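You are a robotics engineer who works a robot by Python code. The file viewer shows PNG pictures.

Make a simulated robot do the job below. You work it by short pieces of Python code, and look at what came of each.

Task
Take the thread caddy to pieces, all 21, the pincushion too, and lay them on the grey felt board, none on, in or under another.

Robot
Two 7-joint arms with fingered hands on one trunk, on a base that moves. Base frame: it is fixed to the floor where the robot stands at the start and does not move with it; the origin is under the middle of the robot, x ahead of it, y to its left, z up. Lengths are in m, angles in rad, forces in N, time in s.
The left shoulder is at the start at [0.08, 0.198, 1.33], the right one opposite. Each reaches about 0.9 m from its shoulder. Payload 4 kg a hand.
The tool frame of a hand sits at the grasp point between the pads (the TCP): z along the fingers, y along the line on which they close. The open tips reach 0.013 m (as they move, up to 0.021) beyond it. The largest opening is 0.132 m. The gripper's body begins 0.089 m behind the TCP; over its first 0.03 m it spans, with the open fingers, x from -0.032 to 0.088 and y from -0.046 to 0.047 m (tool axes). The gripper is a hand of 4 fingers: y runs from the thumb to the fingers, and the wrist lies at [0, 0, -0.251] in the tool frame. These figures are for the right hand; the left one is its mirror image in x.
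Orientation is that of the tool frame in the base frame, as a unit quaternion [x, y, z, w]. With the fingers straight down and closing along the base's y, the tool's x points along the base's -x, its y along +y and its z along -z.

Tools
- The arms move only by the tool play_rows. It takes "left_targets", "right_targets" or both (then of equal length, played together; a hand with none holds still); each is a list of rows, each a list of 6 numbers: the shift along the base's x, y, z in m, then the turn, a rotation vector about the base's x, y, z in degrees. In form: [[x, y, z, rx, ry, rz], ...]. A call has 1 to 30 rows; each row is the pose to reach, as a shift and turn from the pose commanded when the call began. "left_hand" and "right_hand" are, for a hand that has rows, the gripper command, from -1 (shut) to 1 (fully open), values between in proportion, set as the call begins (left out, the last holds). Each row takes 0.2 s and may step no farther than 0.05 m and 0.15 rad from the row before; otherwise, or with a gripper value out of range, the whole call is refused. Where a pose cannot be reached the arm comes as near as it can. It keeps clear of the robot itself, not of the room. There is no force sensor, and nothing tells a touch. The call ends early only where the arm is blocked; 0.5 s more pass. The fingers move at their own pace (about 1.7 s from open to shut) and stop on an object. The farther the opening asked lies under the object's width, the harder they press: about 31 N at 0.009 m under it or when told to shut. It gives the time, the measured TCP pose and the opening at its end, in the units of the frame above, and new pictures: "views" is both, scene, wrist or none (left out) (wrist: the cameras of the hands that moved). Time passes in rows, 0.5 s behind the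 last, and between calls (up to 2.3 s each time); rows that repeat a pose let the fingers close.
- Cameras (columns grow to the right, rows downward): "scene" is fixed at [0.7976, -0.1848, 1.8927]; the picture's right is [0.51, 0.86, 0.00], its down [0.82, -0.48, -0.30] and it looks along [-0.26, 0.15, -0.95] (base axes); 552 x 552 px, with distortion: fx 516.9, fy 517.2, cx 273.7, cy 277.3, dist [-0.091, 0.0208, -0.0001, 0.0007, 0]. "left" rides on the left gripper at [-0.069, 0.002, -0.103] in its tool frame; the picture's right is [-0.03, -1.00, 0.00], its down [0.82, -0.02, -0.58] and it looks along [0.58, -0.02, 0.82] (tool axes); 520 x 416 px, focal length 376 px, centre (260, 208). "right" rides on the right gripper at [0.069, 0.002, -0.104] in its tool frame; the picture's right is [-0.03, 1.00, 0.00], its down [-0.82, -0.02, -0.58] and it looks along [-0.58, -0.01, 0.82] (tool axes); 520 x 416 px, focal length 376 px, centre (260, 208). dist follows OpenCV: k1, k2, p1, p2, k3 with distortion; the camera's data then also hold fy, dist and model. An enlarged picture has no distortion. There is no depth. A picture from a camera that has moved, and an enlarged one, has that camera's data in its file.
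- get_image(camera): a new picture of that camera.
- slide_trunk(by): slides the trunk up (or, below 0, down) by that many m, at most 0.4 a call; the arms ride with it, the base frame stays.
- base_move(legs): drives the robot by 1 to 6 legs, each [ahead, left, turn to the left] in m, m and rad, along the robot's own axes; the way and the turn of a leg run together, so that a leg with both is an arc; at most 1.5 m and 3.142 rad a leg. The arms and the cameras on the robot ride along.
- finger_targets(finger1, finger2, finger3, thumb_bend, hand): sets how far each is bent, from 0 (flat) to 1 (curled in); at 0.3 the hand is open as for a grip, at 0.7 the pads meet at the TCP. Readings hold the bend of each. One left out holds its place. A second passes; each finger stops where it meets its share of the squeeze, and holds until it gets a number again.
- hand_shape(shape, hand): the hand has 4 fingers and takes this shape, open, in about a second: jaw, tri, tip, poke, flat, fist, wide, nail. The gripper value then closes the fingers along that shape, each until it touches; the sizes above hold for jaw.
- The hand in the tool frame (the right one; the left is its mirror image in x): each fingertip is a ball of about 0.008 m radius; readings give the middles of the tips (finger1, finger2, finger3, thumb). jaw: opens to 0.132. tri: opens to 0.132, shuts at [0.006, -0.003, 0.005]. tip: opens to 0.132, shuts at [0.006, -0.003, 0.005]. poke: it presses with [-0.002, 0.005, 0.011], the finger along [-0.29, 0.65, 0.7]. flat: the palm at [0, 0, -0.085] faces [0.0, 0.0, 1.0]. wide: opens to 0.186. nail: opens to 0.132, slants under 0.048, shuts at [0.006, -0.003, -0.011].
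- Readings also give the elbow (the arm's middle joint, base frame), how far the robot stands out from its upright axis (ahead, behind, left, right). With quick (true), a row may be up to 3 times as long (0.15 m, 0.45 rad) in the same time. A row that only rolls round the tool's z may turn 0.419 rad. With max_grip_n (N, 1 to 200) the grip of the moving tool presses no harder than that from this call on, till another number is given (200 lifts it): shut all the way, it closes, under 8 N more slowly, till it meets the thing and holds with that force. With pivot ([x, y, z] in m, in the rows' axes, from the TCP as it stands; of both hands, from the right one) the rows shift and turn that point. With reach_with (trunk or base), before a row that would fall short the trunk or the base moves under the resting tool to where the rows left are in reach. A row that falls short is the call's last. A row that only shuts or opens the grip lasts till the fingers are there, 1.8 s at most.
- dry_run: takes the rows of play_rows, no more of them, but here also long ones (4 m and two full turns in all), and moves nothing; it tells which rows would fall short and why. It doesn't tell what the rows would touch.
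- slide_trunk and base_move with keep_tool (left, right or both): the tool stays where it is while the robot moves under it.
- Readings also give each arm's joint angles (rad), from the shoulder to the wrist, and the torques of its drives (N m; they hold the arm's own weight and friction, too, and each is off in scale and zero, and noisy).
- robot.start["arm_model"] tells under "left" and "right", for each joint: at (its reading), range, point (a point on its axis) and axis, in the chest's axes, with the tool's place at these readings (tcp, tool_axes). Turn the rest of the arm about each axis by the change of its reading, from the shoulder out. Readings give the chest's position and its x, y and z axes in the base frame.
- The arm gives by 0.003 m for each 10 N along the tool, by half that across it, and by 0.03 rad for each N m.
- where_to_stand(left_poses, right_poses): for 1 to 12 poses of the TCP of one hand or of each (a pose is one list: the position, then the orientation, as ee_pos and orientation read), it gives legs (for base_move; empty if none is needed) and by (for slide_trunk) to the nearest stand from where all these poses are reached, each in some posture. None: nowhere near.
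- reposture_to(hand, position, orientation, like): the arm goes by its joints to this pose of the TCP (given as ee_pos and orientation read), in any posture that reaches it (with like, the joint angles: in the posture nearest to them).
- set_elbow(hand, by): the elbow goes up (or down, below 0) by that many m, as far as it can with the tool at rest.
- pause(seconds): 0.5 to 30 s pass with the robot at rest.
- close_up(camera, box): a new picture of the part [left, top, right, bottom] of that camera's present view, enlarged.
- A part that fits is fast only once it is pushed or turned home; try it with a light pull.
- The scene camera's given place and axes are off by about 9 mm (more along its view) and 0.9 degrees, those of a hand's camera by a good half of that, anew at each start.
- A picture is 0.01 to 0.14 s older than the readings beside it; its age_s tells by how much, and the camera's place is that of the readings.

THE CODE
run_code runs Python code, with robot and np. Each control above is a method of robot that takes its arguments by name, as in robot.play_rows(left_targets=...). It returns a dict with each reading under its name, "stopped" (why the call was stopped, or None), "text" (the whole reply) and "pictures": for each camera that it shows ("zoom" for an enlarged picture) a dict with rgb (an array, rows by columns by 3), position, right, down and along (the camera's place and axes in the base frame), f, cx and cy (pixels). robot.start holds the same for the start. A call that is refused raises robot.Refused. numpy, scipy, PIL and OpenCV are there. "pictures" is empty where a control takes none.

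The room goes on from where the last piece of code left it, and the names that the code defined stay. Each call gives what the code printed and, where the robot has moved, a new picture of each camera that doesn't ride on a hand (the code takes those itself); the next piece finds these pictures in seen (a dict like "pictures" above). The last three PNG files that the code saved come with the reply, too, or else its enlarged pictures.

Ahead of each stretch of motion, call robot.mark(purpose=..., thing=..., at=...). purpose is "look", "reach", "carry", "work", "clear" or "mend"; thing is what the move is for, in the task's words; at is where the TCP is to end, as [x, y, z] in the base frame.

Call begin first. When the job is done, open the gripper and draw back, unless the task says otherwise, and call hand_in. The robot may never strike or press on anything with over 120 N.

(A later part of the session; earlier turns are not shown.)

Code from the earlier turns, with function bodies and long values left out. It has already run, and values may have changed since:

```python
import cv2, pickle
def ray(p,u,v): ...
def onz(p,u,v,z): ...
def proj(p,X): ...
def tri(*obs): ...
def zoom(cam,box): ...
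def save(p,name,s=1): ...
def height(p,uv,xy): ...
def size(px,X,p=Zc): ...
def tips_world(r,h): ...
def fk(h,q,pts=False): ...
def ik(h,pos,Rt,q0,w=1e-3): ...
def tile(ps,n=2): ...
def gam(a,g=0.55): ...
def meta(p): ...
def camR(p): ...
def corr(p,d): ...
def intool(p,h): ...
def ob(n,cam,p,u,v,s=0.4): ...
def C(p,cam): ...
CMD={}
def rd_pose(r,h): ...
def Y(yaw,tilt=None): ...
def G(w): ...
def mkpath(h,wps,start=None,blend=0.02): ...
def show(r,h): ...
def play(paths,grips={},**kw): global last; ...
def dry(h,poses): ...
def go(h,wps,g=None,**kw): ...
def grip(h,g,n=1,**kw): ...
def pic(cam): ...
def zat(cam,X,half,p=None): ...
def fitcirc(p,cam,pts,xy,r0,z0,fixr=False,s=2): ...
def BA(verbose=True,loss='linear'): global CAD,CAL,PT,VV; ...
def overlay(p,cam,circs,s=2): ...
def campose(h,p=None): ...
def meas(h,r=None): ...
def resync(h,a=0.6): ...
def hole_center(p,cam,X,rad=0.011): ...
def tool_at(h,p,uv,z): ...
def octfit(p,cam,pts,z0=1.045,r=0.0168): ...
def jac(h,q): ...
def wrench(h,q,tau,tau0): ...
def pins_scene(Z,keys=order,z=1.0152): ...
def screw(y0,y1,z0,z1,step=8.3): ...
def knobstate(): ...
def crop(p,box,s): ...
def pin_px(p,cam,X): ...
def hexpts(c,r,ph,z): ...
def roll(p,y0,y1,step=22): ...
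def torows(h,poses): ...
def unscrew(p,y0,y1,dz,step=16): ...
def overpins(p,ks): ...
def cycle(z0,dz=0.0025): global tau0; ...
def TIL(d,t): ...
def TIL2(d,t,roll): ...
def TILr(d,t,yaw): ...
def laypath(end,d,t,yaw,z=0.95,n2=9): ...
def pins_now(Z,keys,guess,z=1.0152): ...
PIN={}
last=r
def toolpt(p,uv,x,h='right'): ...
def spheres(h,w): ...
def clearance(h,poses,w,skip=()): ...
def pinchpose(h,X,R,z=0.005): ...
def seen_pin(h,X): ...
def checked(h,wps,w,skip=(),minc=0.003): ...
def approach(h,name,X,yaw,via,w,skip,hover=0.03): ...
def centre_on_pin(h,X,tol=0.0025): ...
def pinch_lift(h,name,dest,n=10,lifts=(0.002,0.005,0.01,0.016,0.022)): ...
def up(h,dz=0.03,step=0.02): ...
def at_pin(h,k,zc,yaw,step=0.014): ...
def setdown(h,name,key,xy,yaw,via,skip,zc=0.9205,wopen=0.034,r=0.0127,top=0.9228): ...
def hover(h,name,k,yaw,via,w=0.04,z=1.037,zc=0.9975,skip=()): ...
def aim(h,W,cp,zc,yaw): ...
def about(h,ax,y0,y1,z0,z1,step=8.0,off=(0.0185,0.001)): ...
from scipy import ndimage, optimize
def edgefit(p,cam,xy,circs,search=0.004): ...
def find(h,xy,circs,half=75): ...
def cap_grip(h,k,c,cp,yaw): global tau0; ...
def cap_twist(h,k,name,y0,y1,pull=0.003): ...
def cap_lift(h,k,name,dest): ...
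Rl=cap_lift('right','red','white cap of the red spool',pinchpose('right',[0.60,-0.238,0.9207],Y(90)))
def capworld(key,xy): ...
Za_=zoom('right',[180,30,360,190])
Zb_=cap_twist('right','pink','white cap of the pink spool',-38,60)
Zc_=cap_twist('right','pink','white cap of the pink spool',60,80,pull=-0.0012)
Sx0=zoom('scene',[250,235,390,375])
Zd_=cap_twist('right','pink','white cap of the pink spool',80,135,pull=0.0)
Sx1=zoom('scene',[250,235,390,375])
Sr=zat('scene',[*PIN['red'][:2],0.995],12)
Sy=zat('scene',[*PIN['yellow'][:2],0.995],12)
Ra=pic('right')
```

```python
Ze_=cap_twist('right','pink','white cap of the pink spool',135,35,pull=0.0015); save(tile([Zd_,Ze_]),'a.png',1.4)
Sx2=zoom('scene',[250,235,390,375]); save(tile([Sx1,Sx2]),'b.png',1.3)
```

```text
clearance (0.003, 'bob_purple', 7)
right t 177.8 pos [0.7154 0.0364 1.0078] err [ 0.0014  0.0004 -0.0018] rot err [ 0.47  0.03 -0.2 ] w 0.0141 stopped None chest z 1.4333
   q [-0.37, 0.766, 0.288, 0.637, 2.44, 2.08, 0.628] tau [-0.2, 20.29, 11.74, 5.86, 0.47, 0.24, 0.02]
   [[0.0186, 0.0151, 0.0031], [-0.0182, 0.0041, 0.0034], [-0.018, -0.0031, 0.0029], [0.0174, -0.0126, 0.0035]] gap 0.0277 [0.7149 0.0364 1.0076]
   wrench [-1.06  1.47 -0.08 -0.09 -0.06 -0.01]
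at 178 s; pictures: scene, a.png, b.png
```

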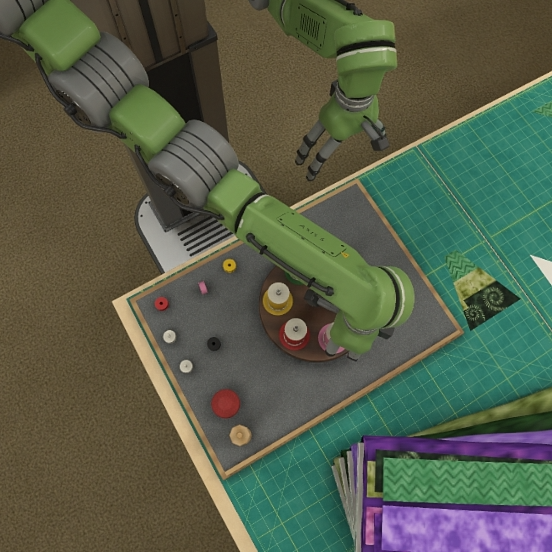

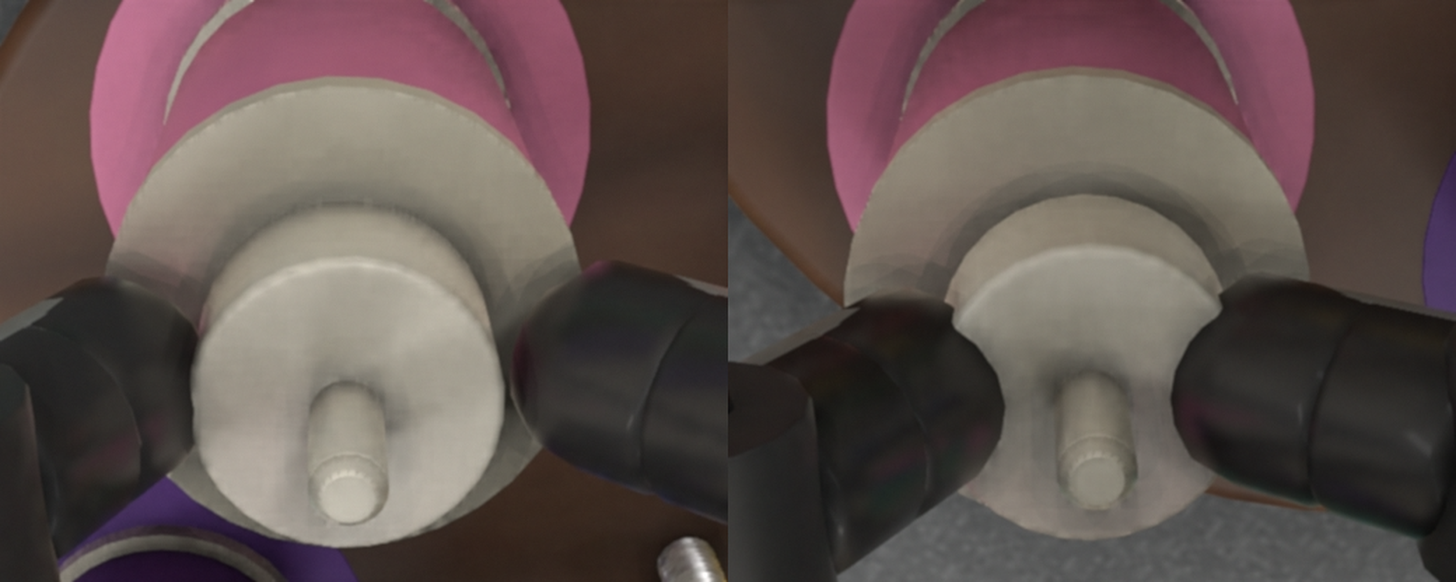

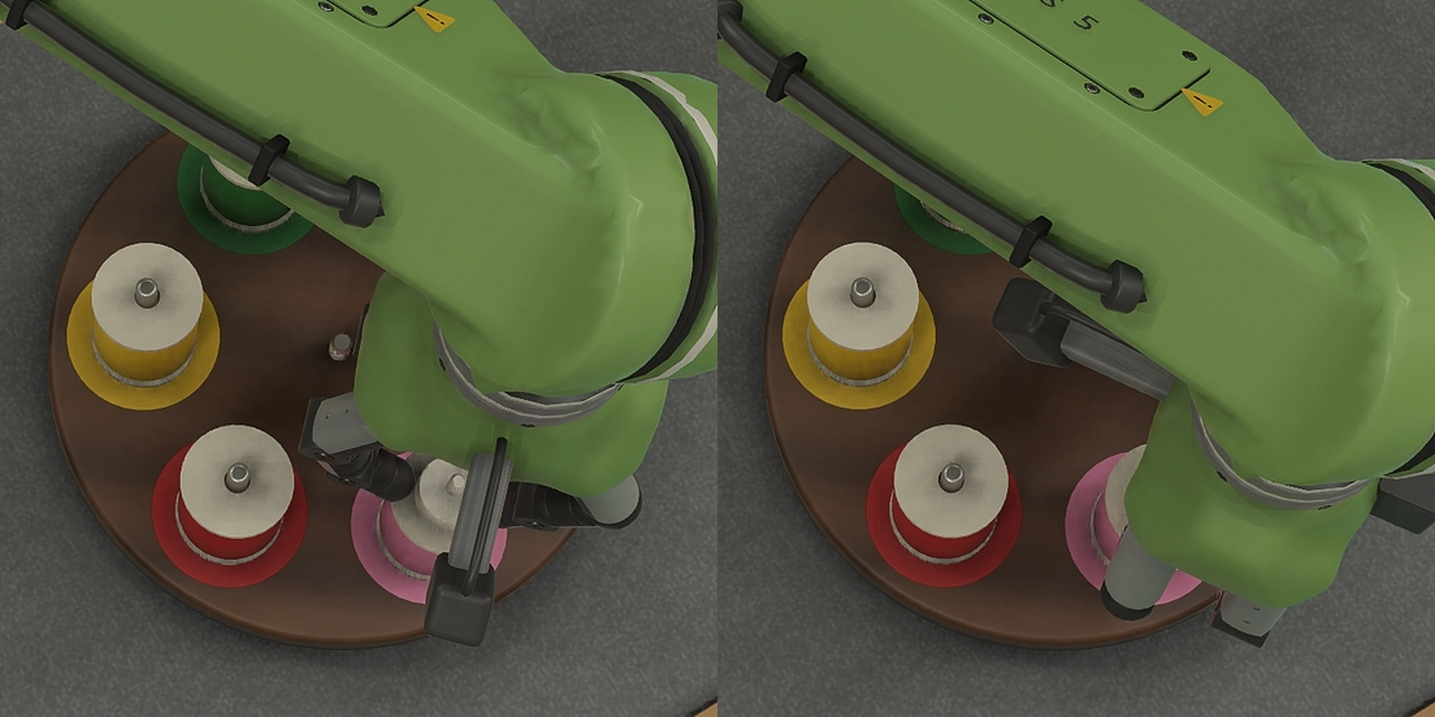

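```python
p,R=CMD['right']; robot.mark(purpose='mend',thing='white cap of the pink spool',at=[float(p[0]),float(p[1]),1.003])
dzb=p[2]-meas('right')[0][2]
q=np.r_[p[:2],1.0032+dzb*0.7]
play({'right':[(p,R),(p,R),(0.5*(p+q),R),(q,R)]},{'right':G(0.034)}); print(meas('right')[0],last['right_fingertips'])
Zf_=zoom('right',[180,30,360,190]); save(tile([Za_,Zf_]),'a.png',1.4)
```

```text
right t 180.0 pos [0.7166 0.0368 1.0043] err [ 0.0026  0.0008 -0.0003] rot err [ 0.22  0.07 -0.09] w 0.0348 stopped None chest z 1.4333
   q [-0.368, 0.777, 0.271, 0.63, 2.454, 2.059, 0.637] tau [0.64, 20.96, 11.93, 6.0, 0.11, -0.08, -0.02]
[0.7154 0.0366 1.0038] [[0.018, 0.025, 0.0059], [-0.0188, 0.0242, 0.0053], [-0.018, -0.0248, 0.0046], [0.0168, -0.0255, 0.0051]]
at 180 s; pictures: scene, a.png
```

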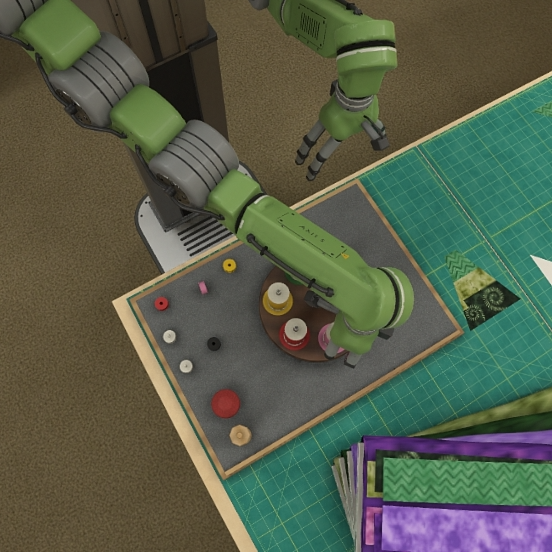

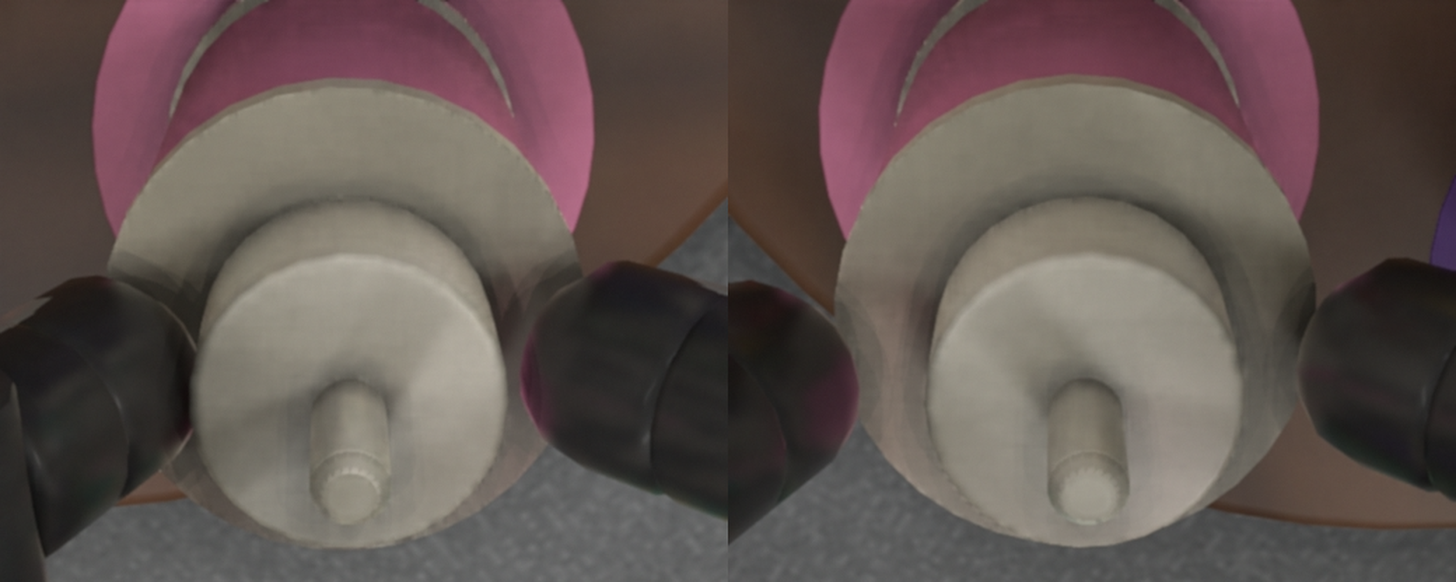

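```python
tau0=np.array(last['right_joint torques'])
r=grip('right',-1,4,max_grip_n=8); ft=np.array(r['right_fingertips']); print(r['right_fingertips'],ft[0,1]-ft[3,1])
Zg_=zoom('right',[180,30,360,190]); save(tile([Zf_,Zg_]),'a.png',1.4)
```

```text
right t 181.9 pos [0.7166 0.037  1.0043] err [ 0.0026  0.001  -0.0003] rot err [ 0.22  0.07 -0.09] w 0.014 stopped None chest z 1.4333
   q [-0.368, 0.775, 0.271, 0.63, 2.454, 2.059, 0.637] tau [0.79, 20.76, 11.95, 6.12, -0.03, -0.12, -0.07]
[[0.0179, 0.0202, 0.0055], [-0.0174, 0.0047, 0.0044], [-0.018, -0.0074, 0.0051], [0.0175, -0.0187, 0.0049]] 0.038900000000000004
at 182 s; pictures: scene, a.png
```

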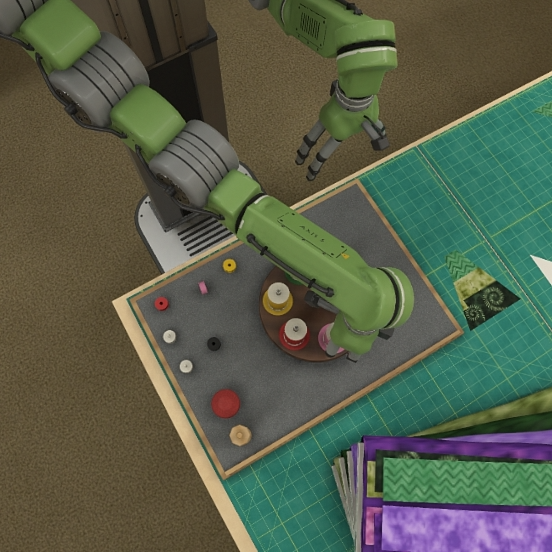

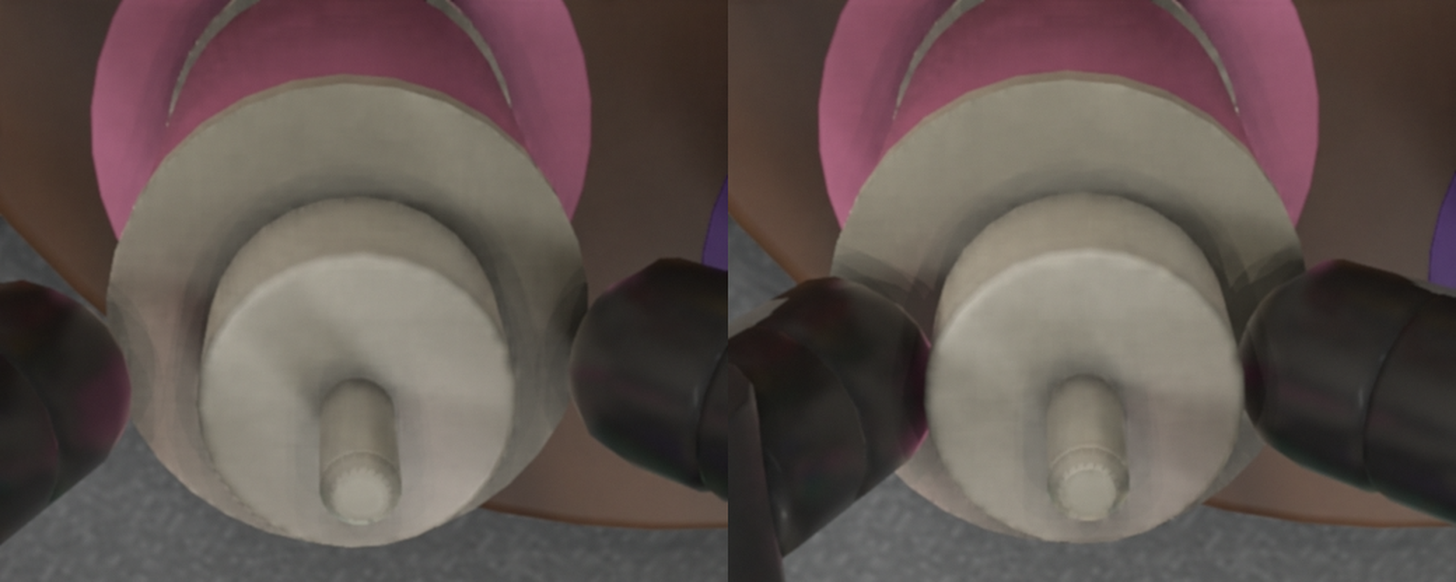

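```python
p,R=CMD['right']
r=play({'right':[(p+[0,0,dz],R) for dz in (0.0005,0.0015,0.0025)]}); ft=np.array(r['right_fingertips']); print(r['right_fingertips'],ft[0,1]-ft[3,1],meas('right')[0])
print('   wrench',wrench('right',last['right_joint angles'],last['right_joint torques'],tau0))
Zh_=zoom('right',[180,30,360,190]); save(tile([Zg_,Zh_]),'a.png',1.4)
```

```text
right t 182.8 pos [0.7147 0.0362 1.0058] err [ 0.0007  0.0002 -0.0013] rot err [ 0.25 -0.04 -0.09] w 0.0141 stopped None chest z 1.4333
   q [-0.37, 0.77, 0.279, 0.634, 2.449, 2.068, 0.632] tau [0.99, 20.66, 12.79, 6.47, -0.09, 0.04, -0.13]
[[0.0179, 0.0202, 0.0055], [-0.018, 0.0034, 0.0049], [-0.0185, -0.0061, 0.0045], [0.0175, -0.0187, 0.0049]] 0.038900000000000004 [0.714  0.0366 1.0054]
   wrench [-1.55 -1.49  2.06  0.01 -0.05  0.11]
at 183 s; pictures: scene, a.png
```

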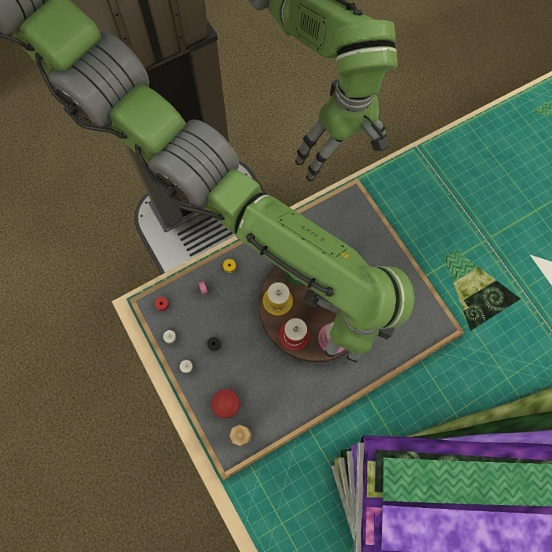

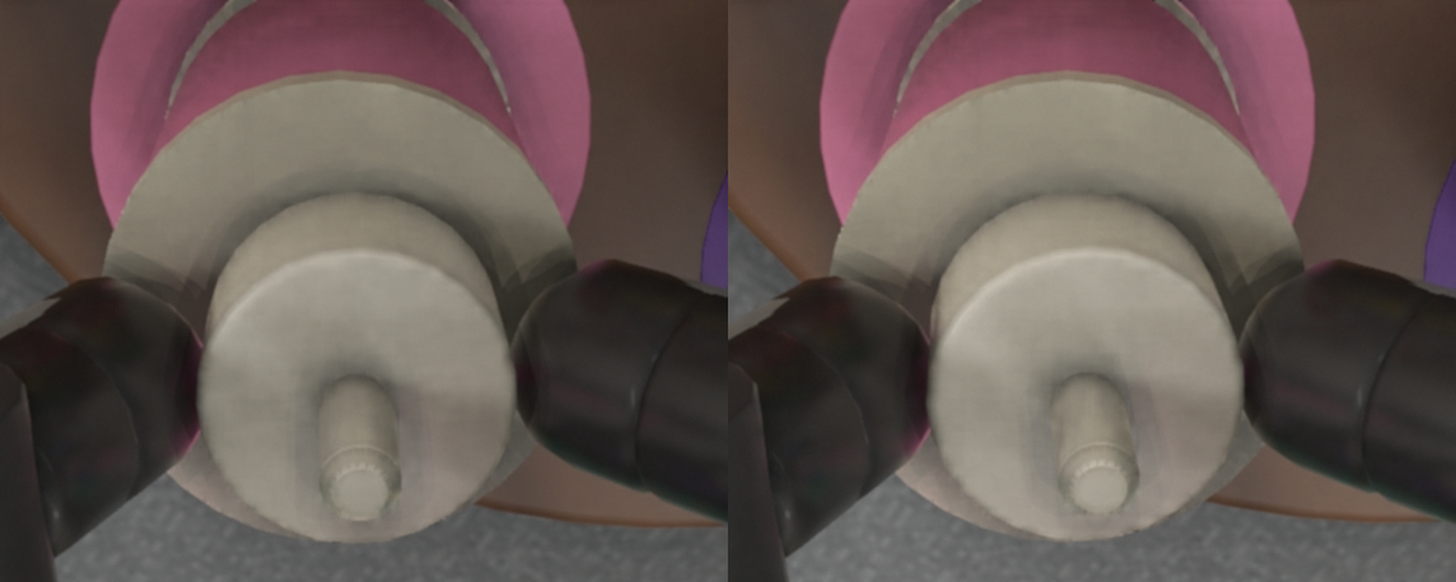

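```python
p,R=CMD['right']
r=play({'right':[(p+[0,0,dz],R) for dz in (0.001,0.0025)]}); ft=np.array(r['right_fingertips']); print(r['right_fingertips'],ft[0,1]-ft[3,1],meas('right')[0])
print('   wrench',wrench('right',last['right_joint angles'],last['right_joint torques'],tau0))
Zi_=zoom('right',[180,30,360,190]); save(tile([Zh_,Zi_]),'a.png',1.4)
```

```text
right t 183.4 pos [0.7147 0.037  1.0082] err [ 0.0007  0.001  -0.0014] rot err [ 0.25 -0.04 -0.09] w 0.014 stopped None chest z 1.4333
   q [-0.37, 0.77, 0.284, 0.634, 2.443, 2.077, 0.628] tau [-0.11, 20.31, 12.44, 5.96, 0.09, 0.13, -0.08]
[[0.0179, 0.0202, 0.0055], [-0.018, 0.0034, 0.0049], [-0.0185, -0.0061, 0.0045], [0.0175, -0.0187, 0.0049]] 0.038900000000000004 [0.7147 0.0372 1.0081]
   wrench [-1.71 -0.12  0.97 -0.1  -0.08  0.07]
at 183 s; pictures: scene, a.png
```

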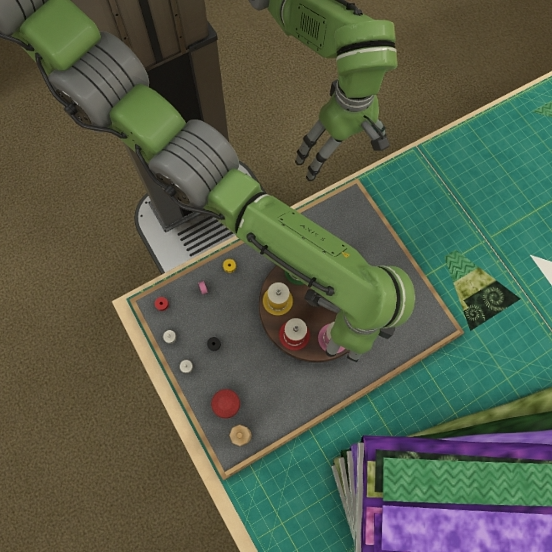

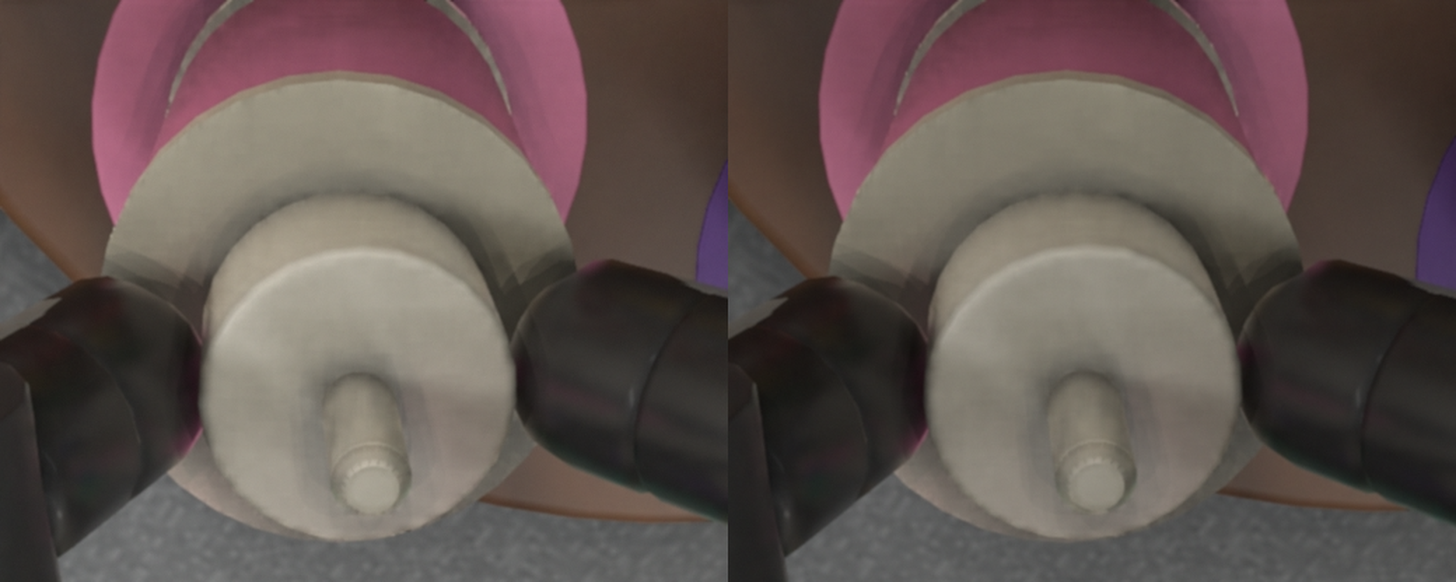

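```python
def circ3(p,cam,r,xyz0,arc=None,search=0.003,zs=0.006):
    """centre (x,y,z) of a horizontal circle of known radius, from its edges"""
    pc=C(p,cam); g=cv2.GaussianBlur(p['rgb'].astype(np.float32),(0,0),1.0); a=np.linspace(0,2*np.pi,120,endpoint=False); u=np.c_[np.cos(a),np.sin(a),0*a]
    def score(c):
        P=[proj(pc,c+u*(r+d))-0.5 for d in (-0.0003,0.0003)]
        ok=(P[0][:,1]>2)&(P[0][:,1]<g.shape[0]-2)
        if arc is not None: ok&=arc(P[0])
        v=[np.stack([ndimage.map_coordinates(g[...,k],[q[:,1],q[:,0]],order=1,mode='nearest') for k in range(3)],1) for q in P]
        return np.sum(np.minimum(np.linalg.norm(v[0]-v[1],axis=1),50)*ok)
    al=(np.array(xyz0)-pc['position']); al/=-al[2]
    cands=[np.array(xyz0)+[dx,dy,0]-al*dz for dx in np.arange(-search,search+1e-6,0.00075) for dy in np.arange(-search,search+1e-6,0.00075) for dz in np.arange(-zs,zs+1e-6,0.002)]
    c0=max(cands,key=score)*1000
    return optimize.minimize(lambda c:-score(c/1000),c0,method='Nelder-Mead',options=dict(xatol=.02,fatol=.1,initial_simplex=c0+np.array([[0,0,0],[.3,0,0],[0,.3,0],[0,0,1]]))).x/1000
ims=[]
for nm,Z in (('start',Za_),('98',Zb_),('173',Zd_),('free',Ze_),('open',Zf_),('grip',Zg_),('h',Zh_),('i',Zi_)):
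    f_=circ3(Z,'right',0.02,[0.699,0.026,0.989]); r_=circ3(Z,'right',0.0285,[0.699,0.026,0.934],arc=lambda P:P[:,1]<170); c_=circ3(Z,'right',0.012,[0.699,0.026,1.003])
    print(nm,'flange',f_,'ring',r_,'cap',c_,'tcp',campose('right',Z)[0][2].round(4)); ims.append(overlay(Z,'right',[(*f_,.02),(*r_,.0285),(*c_,.012)],1))
save(tile(ims,4),'a.png',0.9)
Sx3=zat('scene',[0.70,0.026,0.95],25); save(Sx3,'b.png',1.5)
```

```text
start flange [0.6977 0.0267 0.9893] ring [0.6978 0.0267 0.935 ] cap [0.6989 0.026  1.    ] tcp 1.0024
98 flange [0.6995 0.027  0.989 ] ring [0.6996 0.0276 0.9363] cap [0.6993 0.0282 1.0018] tcp 1.0034
173 flange [0.7006 0.0266 0.9908] ring [0.7008 0.0265 0.9363] cap [0.6992 0.0279 1.0011] tcp 1.0045
free flange [0.6995 0.0262 0.9892] ring [0.6991 0.0257 0.9347] cap [0.6993 0.0268 1.005 ] tcp 1.0074
open flange [0.6993 0.0259 0.989 ] ring [0.699  0.0258 0.9347] cap [0.6999 0.0271 1.0003] tcp 1.0033
grip flange [0.6993 0.0252 0.9892] ring [0.6991 0.0255 0.9354] cap [0.6995 0.0269 1.0006] tcp 1.0033
h flange [0.6985 0.0257 0.9907] ring [0.6985 0.0264 0.9352] cap [0.6988 0.0276 1.0016] tcp 1.0051
i flange [0.6999 0.0258 0.9938] ring [0.6994 0.0259 0.9355] cap [0.7    0.0275 1.005 ] tcp 1.0081
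at 183 s; pictures: a.png, b.png
```

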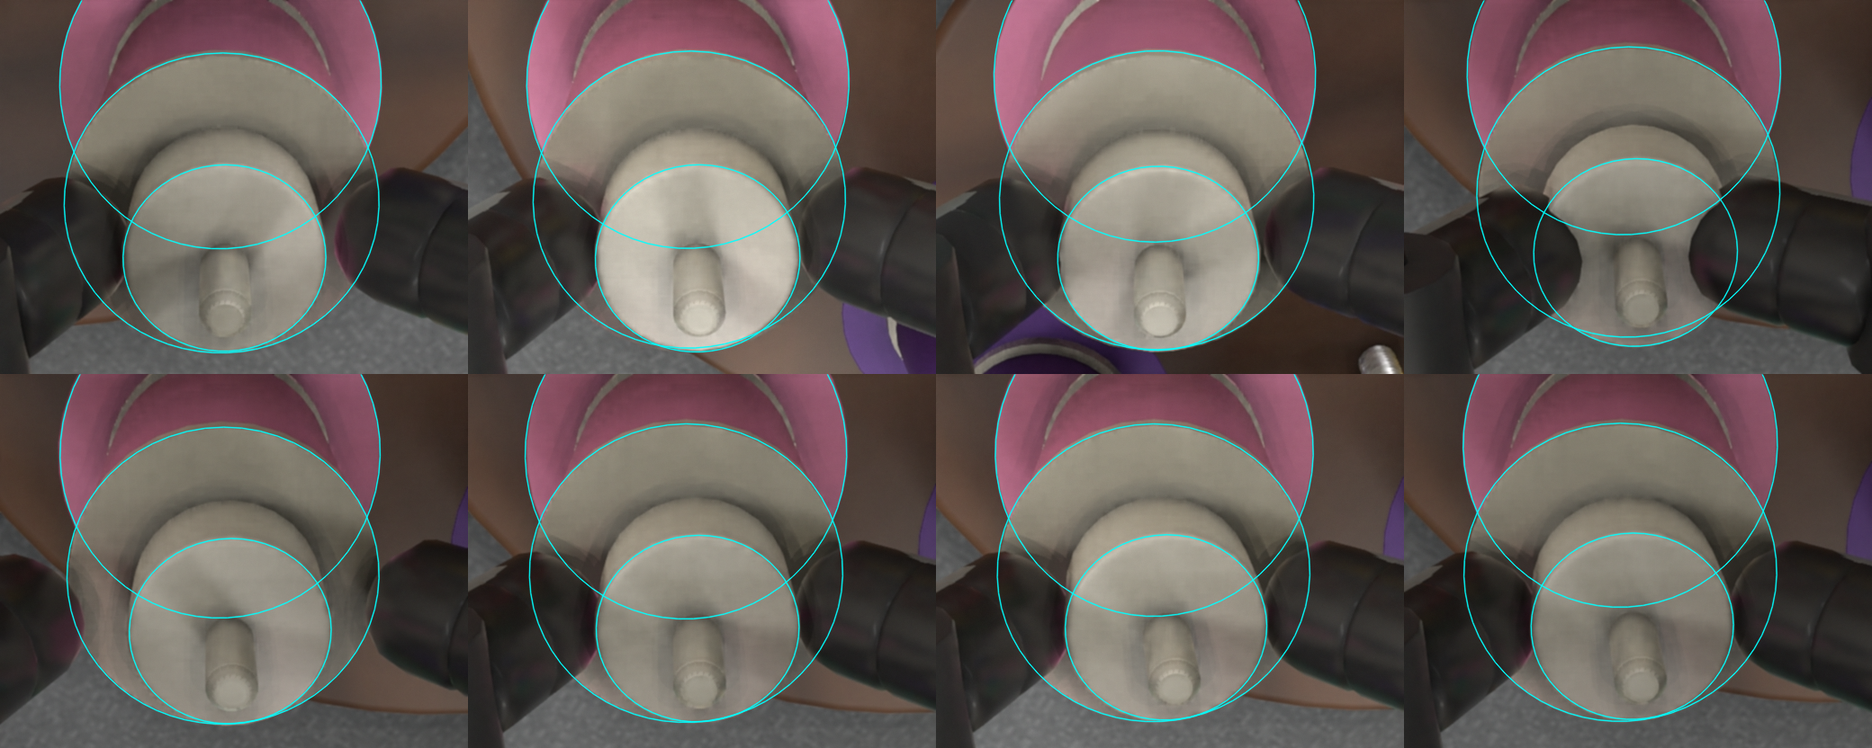

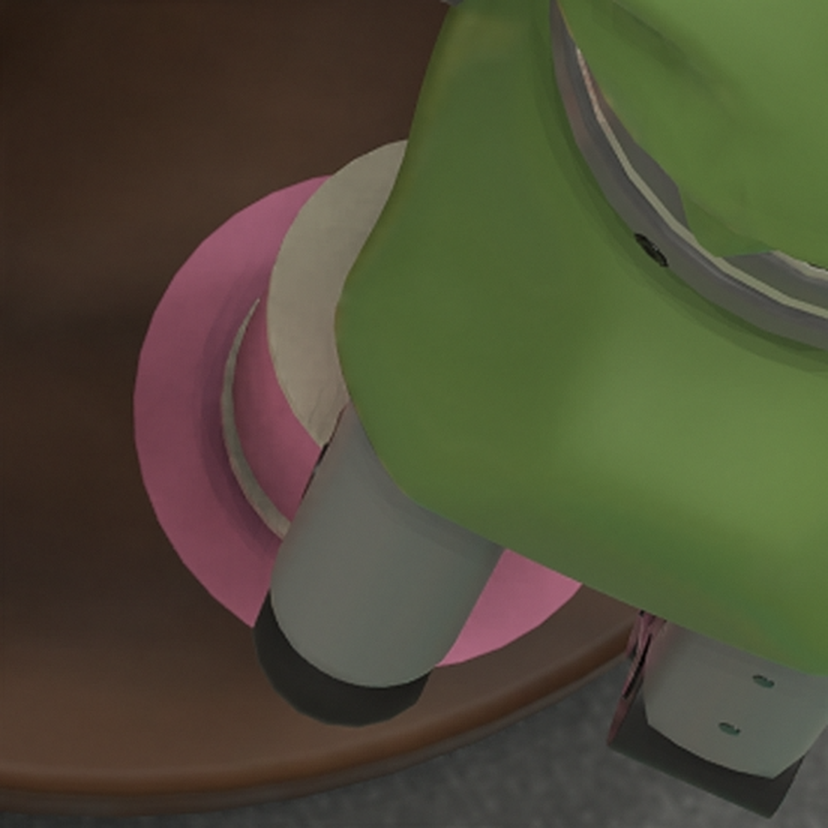

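```python
zs=[zoom('right',b) for b in ([190,85,277,155],[255,85,342,155],[222,45,309,115],[222,125,309,195])]
save(gam(tile(zs),.75),'a.png',1.4)
Rw=pic('right'); save(Rw,'b.png',2)
Sc_=zat('scene',[0.57,-0.238,0.92],30); save(Sc_,'c.png',1.3)
```

```text
at 183 s; pictures: a.png, b.png, c.png
```

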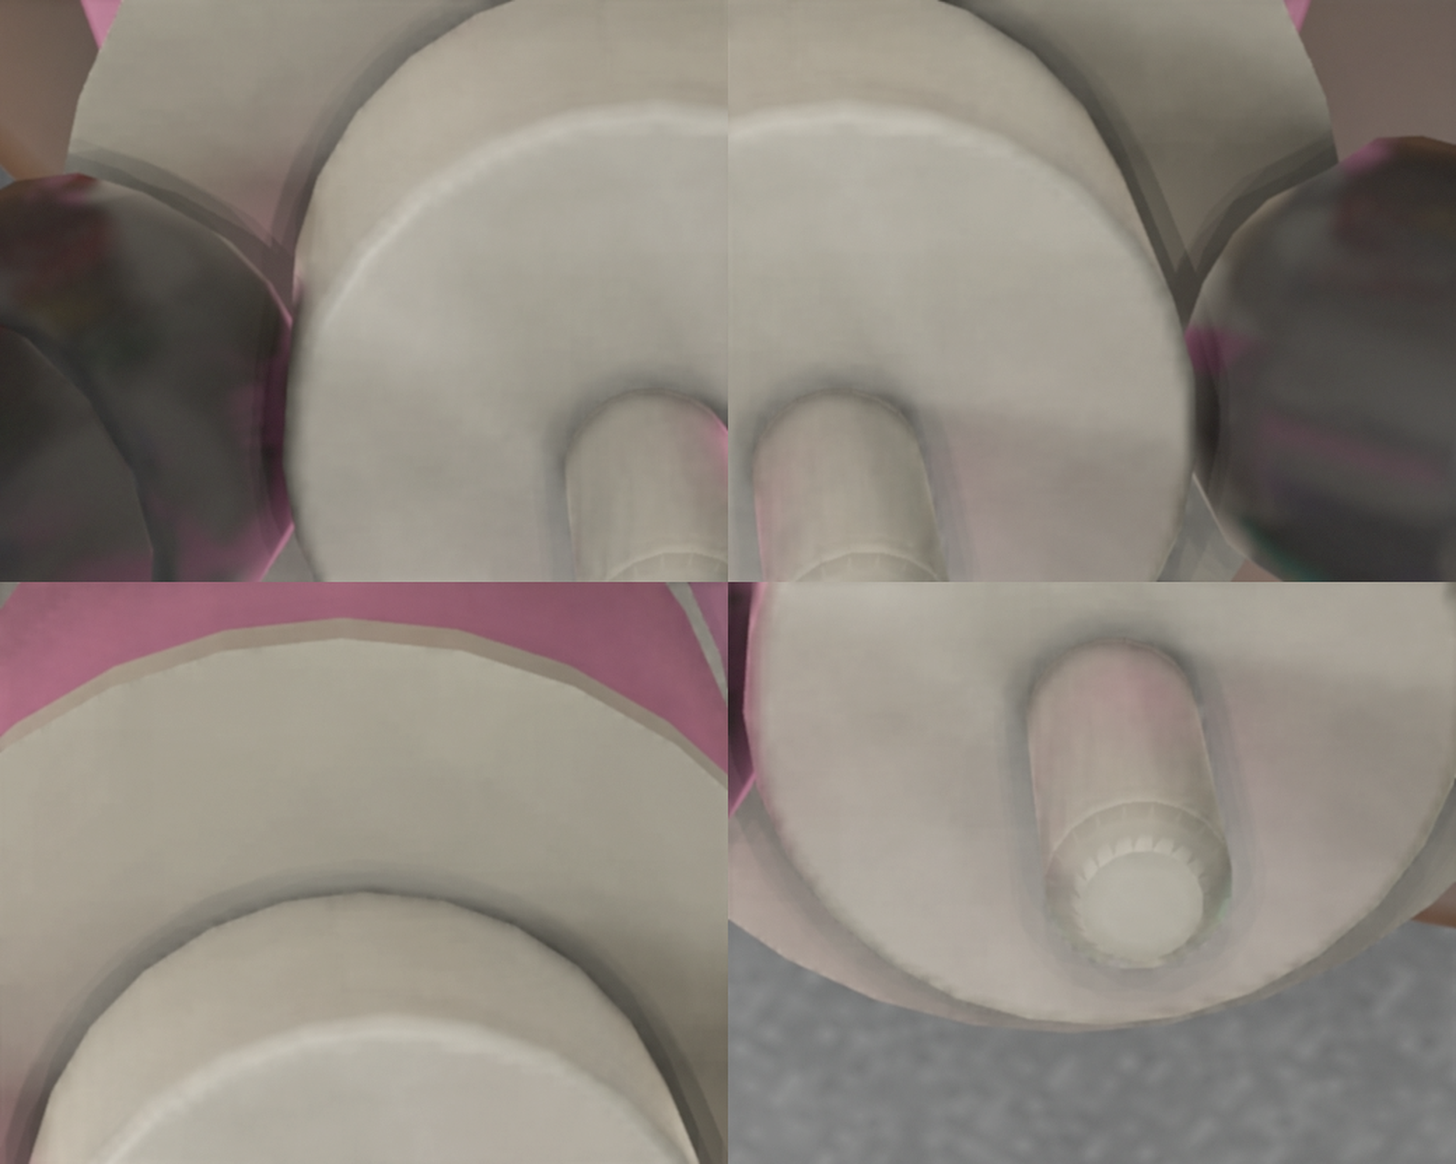

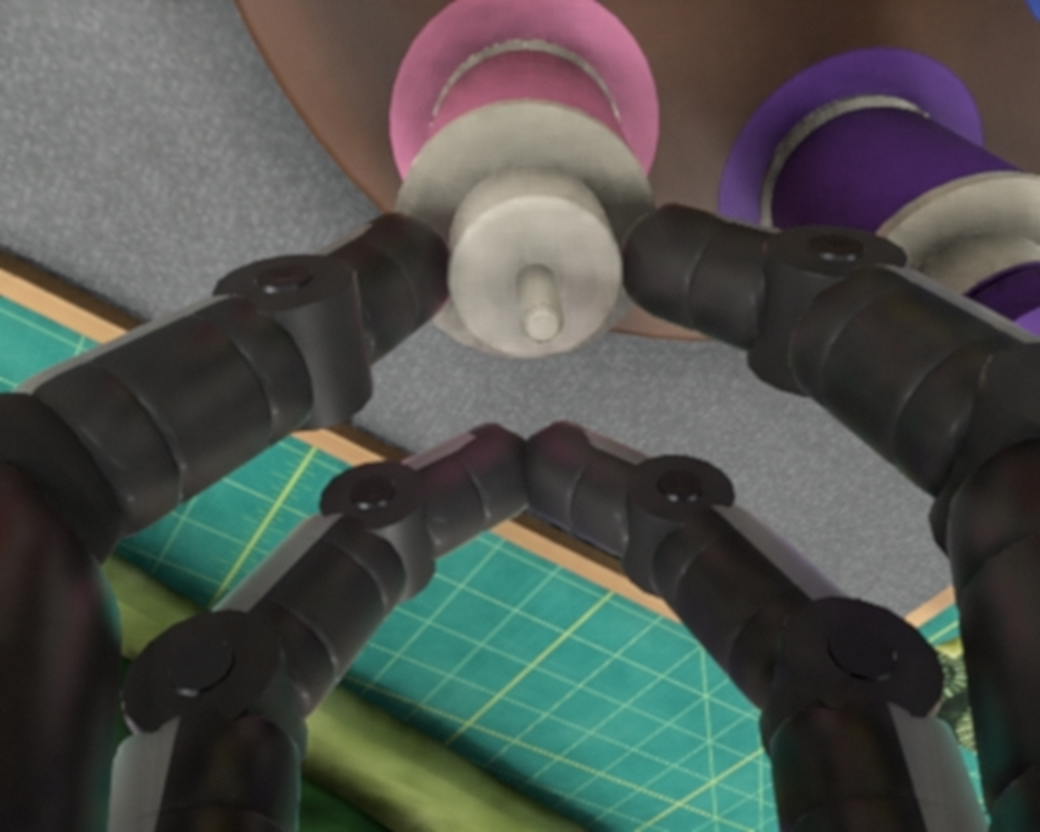

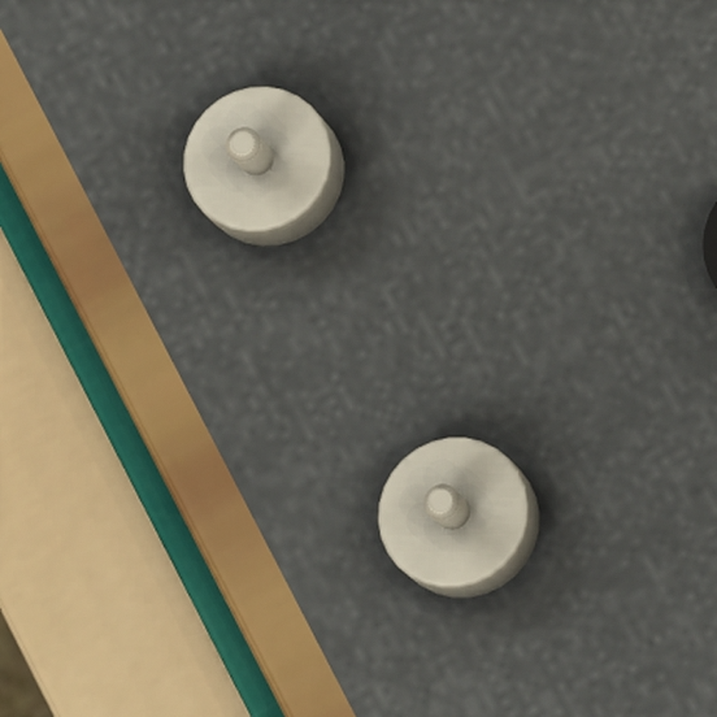

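```python
p,R=CMD['right']; robot.mark(purpose='mend',thing='white cap of the pink spool',at=[float(p[0]),float(p[1]),0.995])
play({'right':[(p+[0,0,-0.002],R),(p+[0,0,-0.004],R),(p+[0,0,-0.0045],R)]})
q=CMD['right'][0].copy()
play({'right':[(q,R),(q,R),(q+[0,0,0.006],R),(q+[0,0,0.02],R),(q+[0,0,0.036],R),(q+[0,0,0.042],R)]},{'right':G(0.038)})
print(clearance('right',[tuple(CMD['right'])],0.132))
r=robot.hand_shape(shape='nail',hand='right'); last=r
r=grip('right',G(0.033),2); print(r['right_fingertips'],r['right_bend'],r['right_width'])
Rn=pic('right'); save(gam(Rn['rgb'],.75),'a.png',2); Sn=zat('scene',[0.715,0.036,1.05],35); save(gam(Sn['rgb'],.7),'b.png',1.5)
```

```text
right t 184.3 pos [0.7163 0.0361 1.0039] err [ 0.0023  0.0001 -0.0012] rot err [ 0.22  0.07 -0.09] w 0.014 stopped None chest z 1.4333
   q [-0.37, 0.775, 0.272, 0.632, 2.452, 2.061, 0.635] tau [-0.01, 21.0, 12.3, 6.0, 0.13, 0.05, 0.0]
right t 186.5 pos [0.7149 0.0377 1.0453] err [ 0.0009  0.0017 -0.0018] rot err [ 0.25 -0.04 -0.09] w 0.0389 stopped None chest z 1.4333
   q [-0.37, 0.749, 0.382, 0.646, 2.361, 2.215, 0.546] tau [0.79, 21.44, 12.56, 6.35, 0.16, -0.1, -0.04]
(0.0191, 'pin_purple', 0)
right t 189.9 pos [0.7151 0.0381 1.0454] err [ 0.0011  0.0021 -0.0017] rot err [ 0.22  0.07 -0.09] w 0.0332 stopped None chest z 1.4333
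   q [-0.37, 0.75, 0.38, 0.644, 2.361, 2.215, 0.546] tau [0.21, 20.67, 12.87, 6.14, 0.13, 0.02, -0.11]
[[0.0187, 0.0242, -0.0113], [-0.0178, 0.0242, -0.0113], [-0.0176, -0.025, -0.011], [0.0183, -0.0251, -0.0105]] [0.65, 0.65, 0.65, 0.49] 0.0332
at 190 s; pictures: scene, a.png, b.png
```

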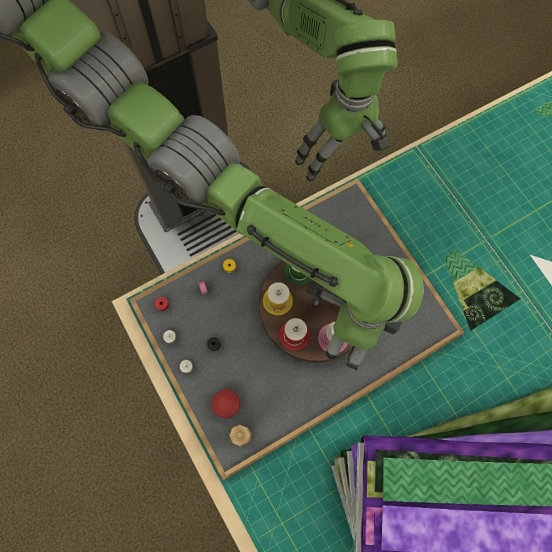

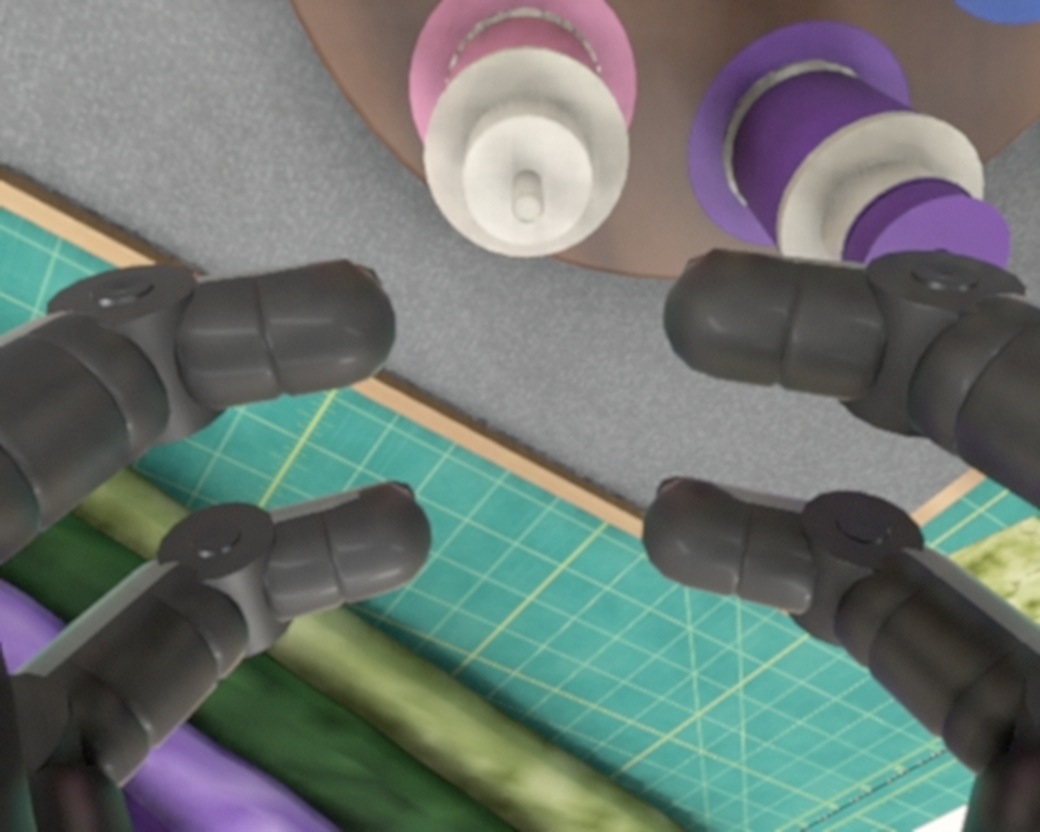

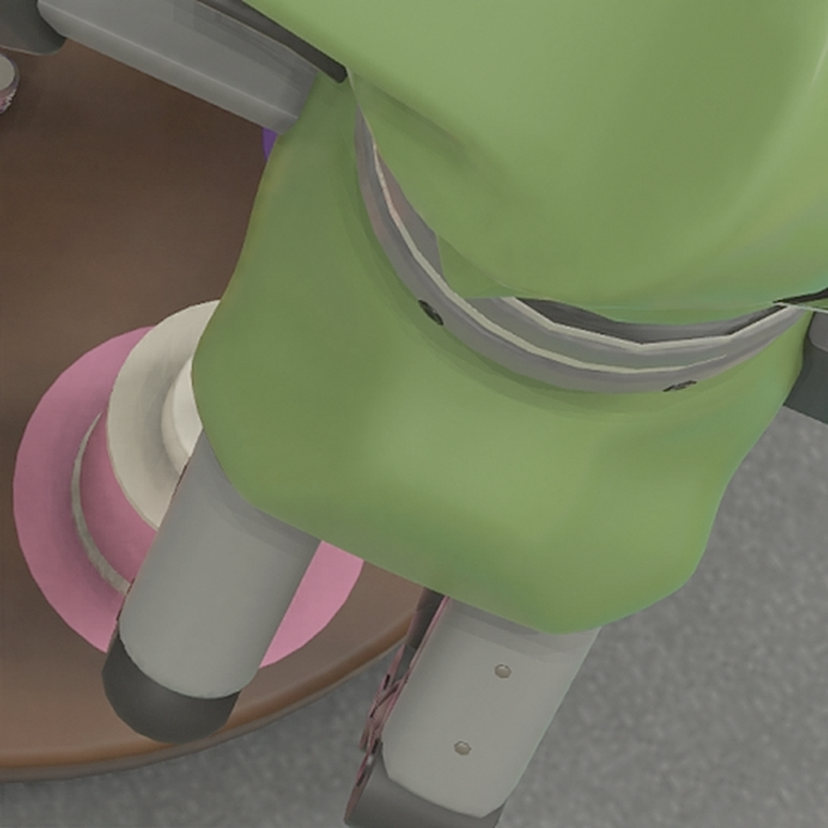

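```python
print([toolpt(Rn,uv,-0.018+0.0086) for uv in ((218,540),(866,523))],[toolpt(Rn,uv,0.018+0.0086) for uv in ((122,292),(945,275))],toolpt(Rn,(55,795),-0.018+0.0095))
Zn=zoom('right',[160,215,370,290]); save(gam(Zn['rgb'],.6),'a.png',2.5)
print('nail',toolpt(Rn,(413,490),-0.018+0.004),toolpt(Rn,(660,487),-0.018+0.004))
Zp_=zat('right',[0.699,0.026,0.995],80,Rn)
f_=circ3(Zp_,'right',0.02,[0.699,0.026,0.989]); c_=circ3(Zp_,'right',0.0118,[0.699,0.026,1.002]); print(f_,c_,campose('right',Zp_)[0]); save(overlay(Zp_,'right',[(*f_,.02),(*c_,.0118)],1),'b.png',1.5)
```

```text
[array([-0.0094, -0.0439, -0.019 ]), array([-0.0094,  0.0445, -0.018 ])] [array([ 0.0266, -0.0462, -0.0163]), array([ 0.0266,  0.0449, -0.0174])] [-0.0085 -0.0476 -0.0548]
nail [-0.014  -0.0194 -0.0039] [-0.014   0.019  -0.0044]
[0.6983 0.0254 0.988 ] [0.6984 0.0255 1.0013] [0.7131 0.0362 1.0445]
at 190 s; pictures: a.png, b.png
```

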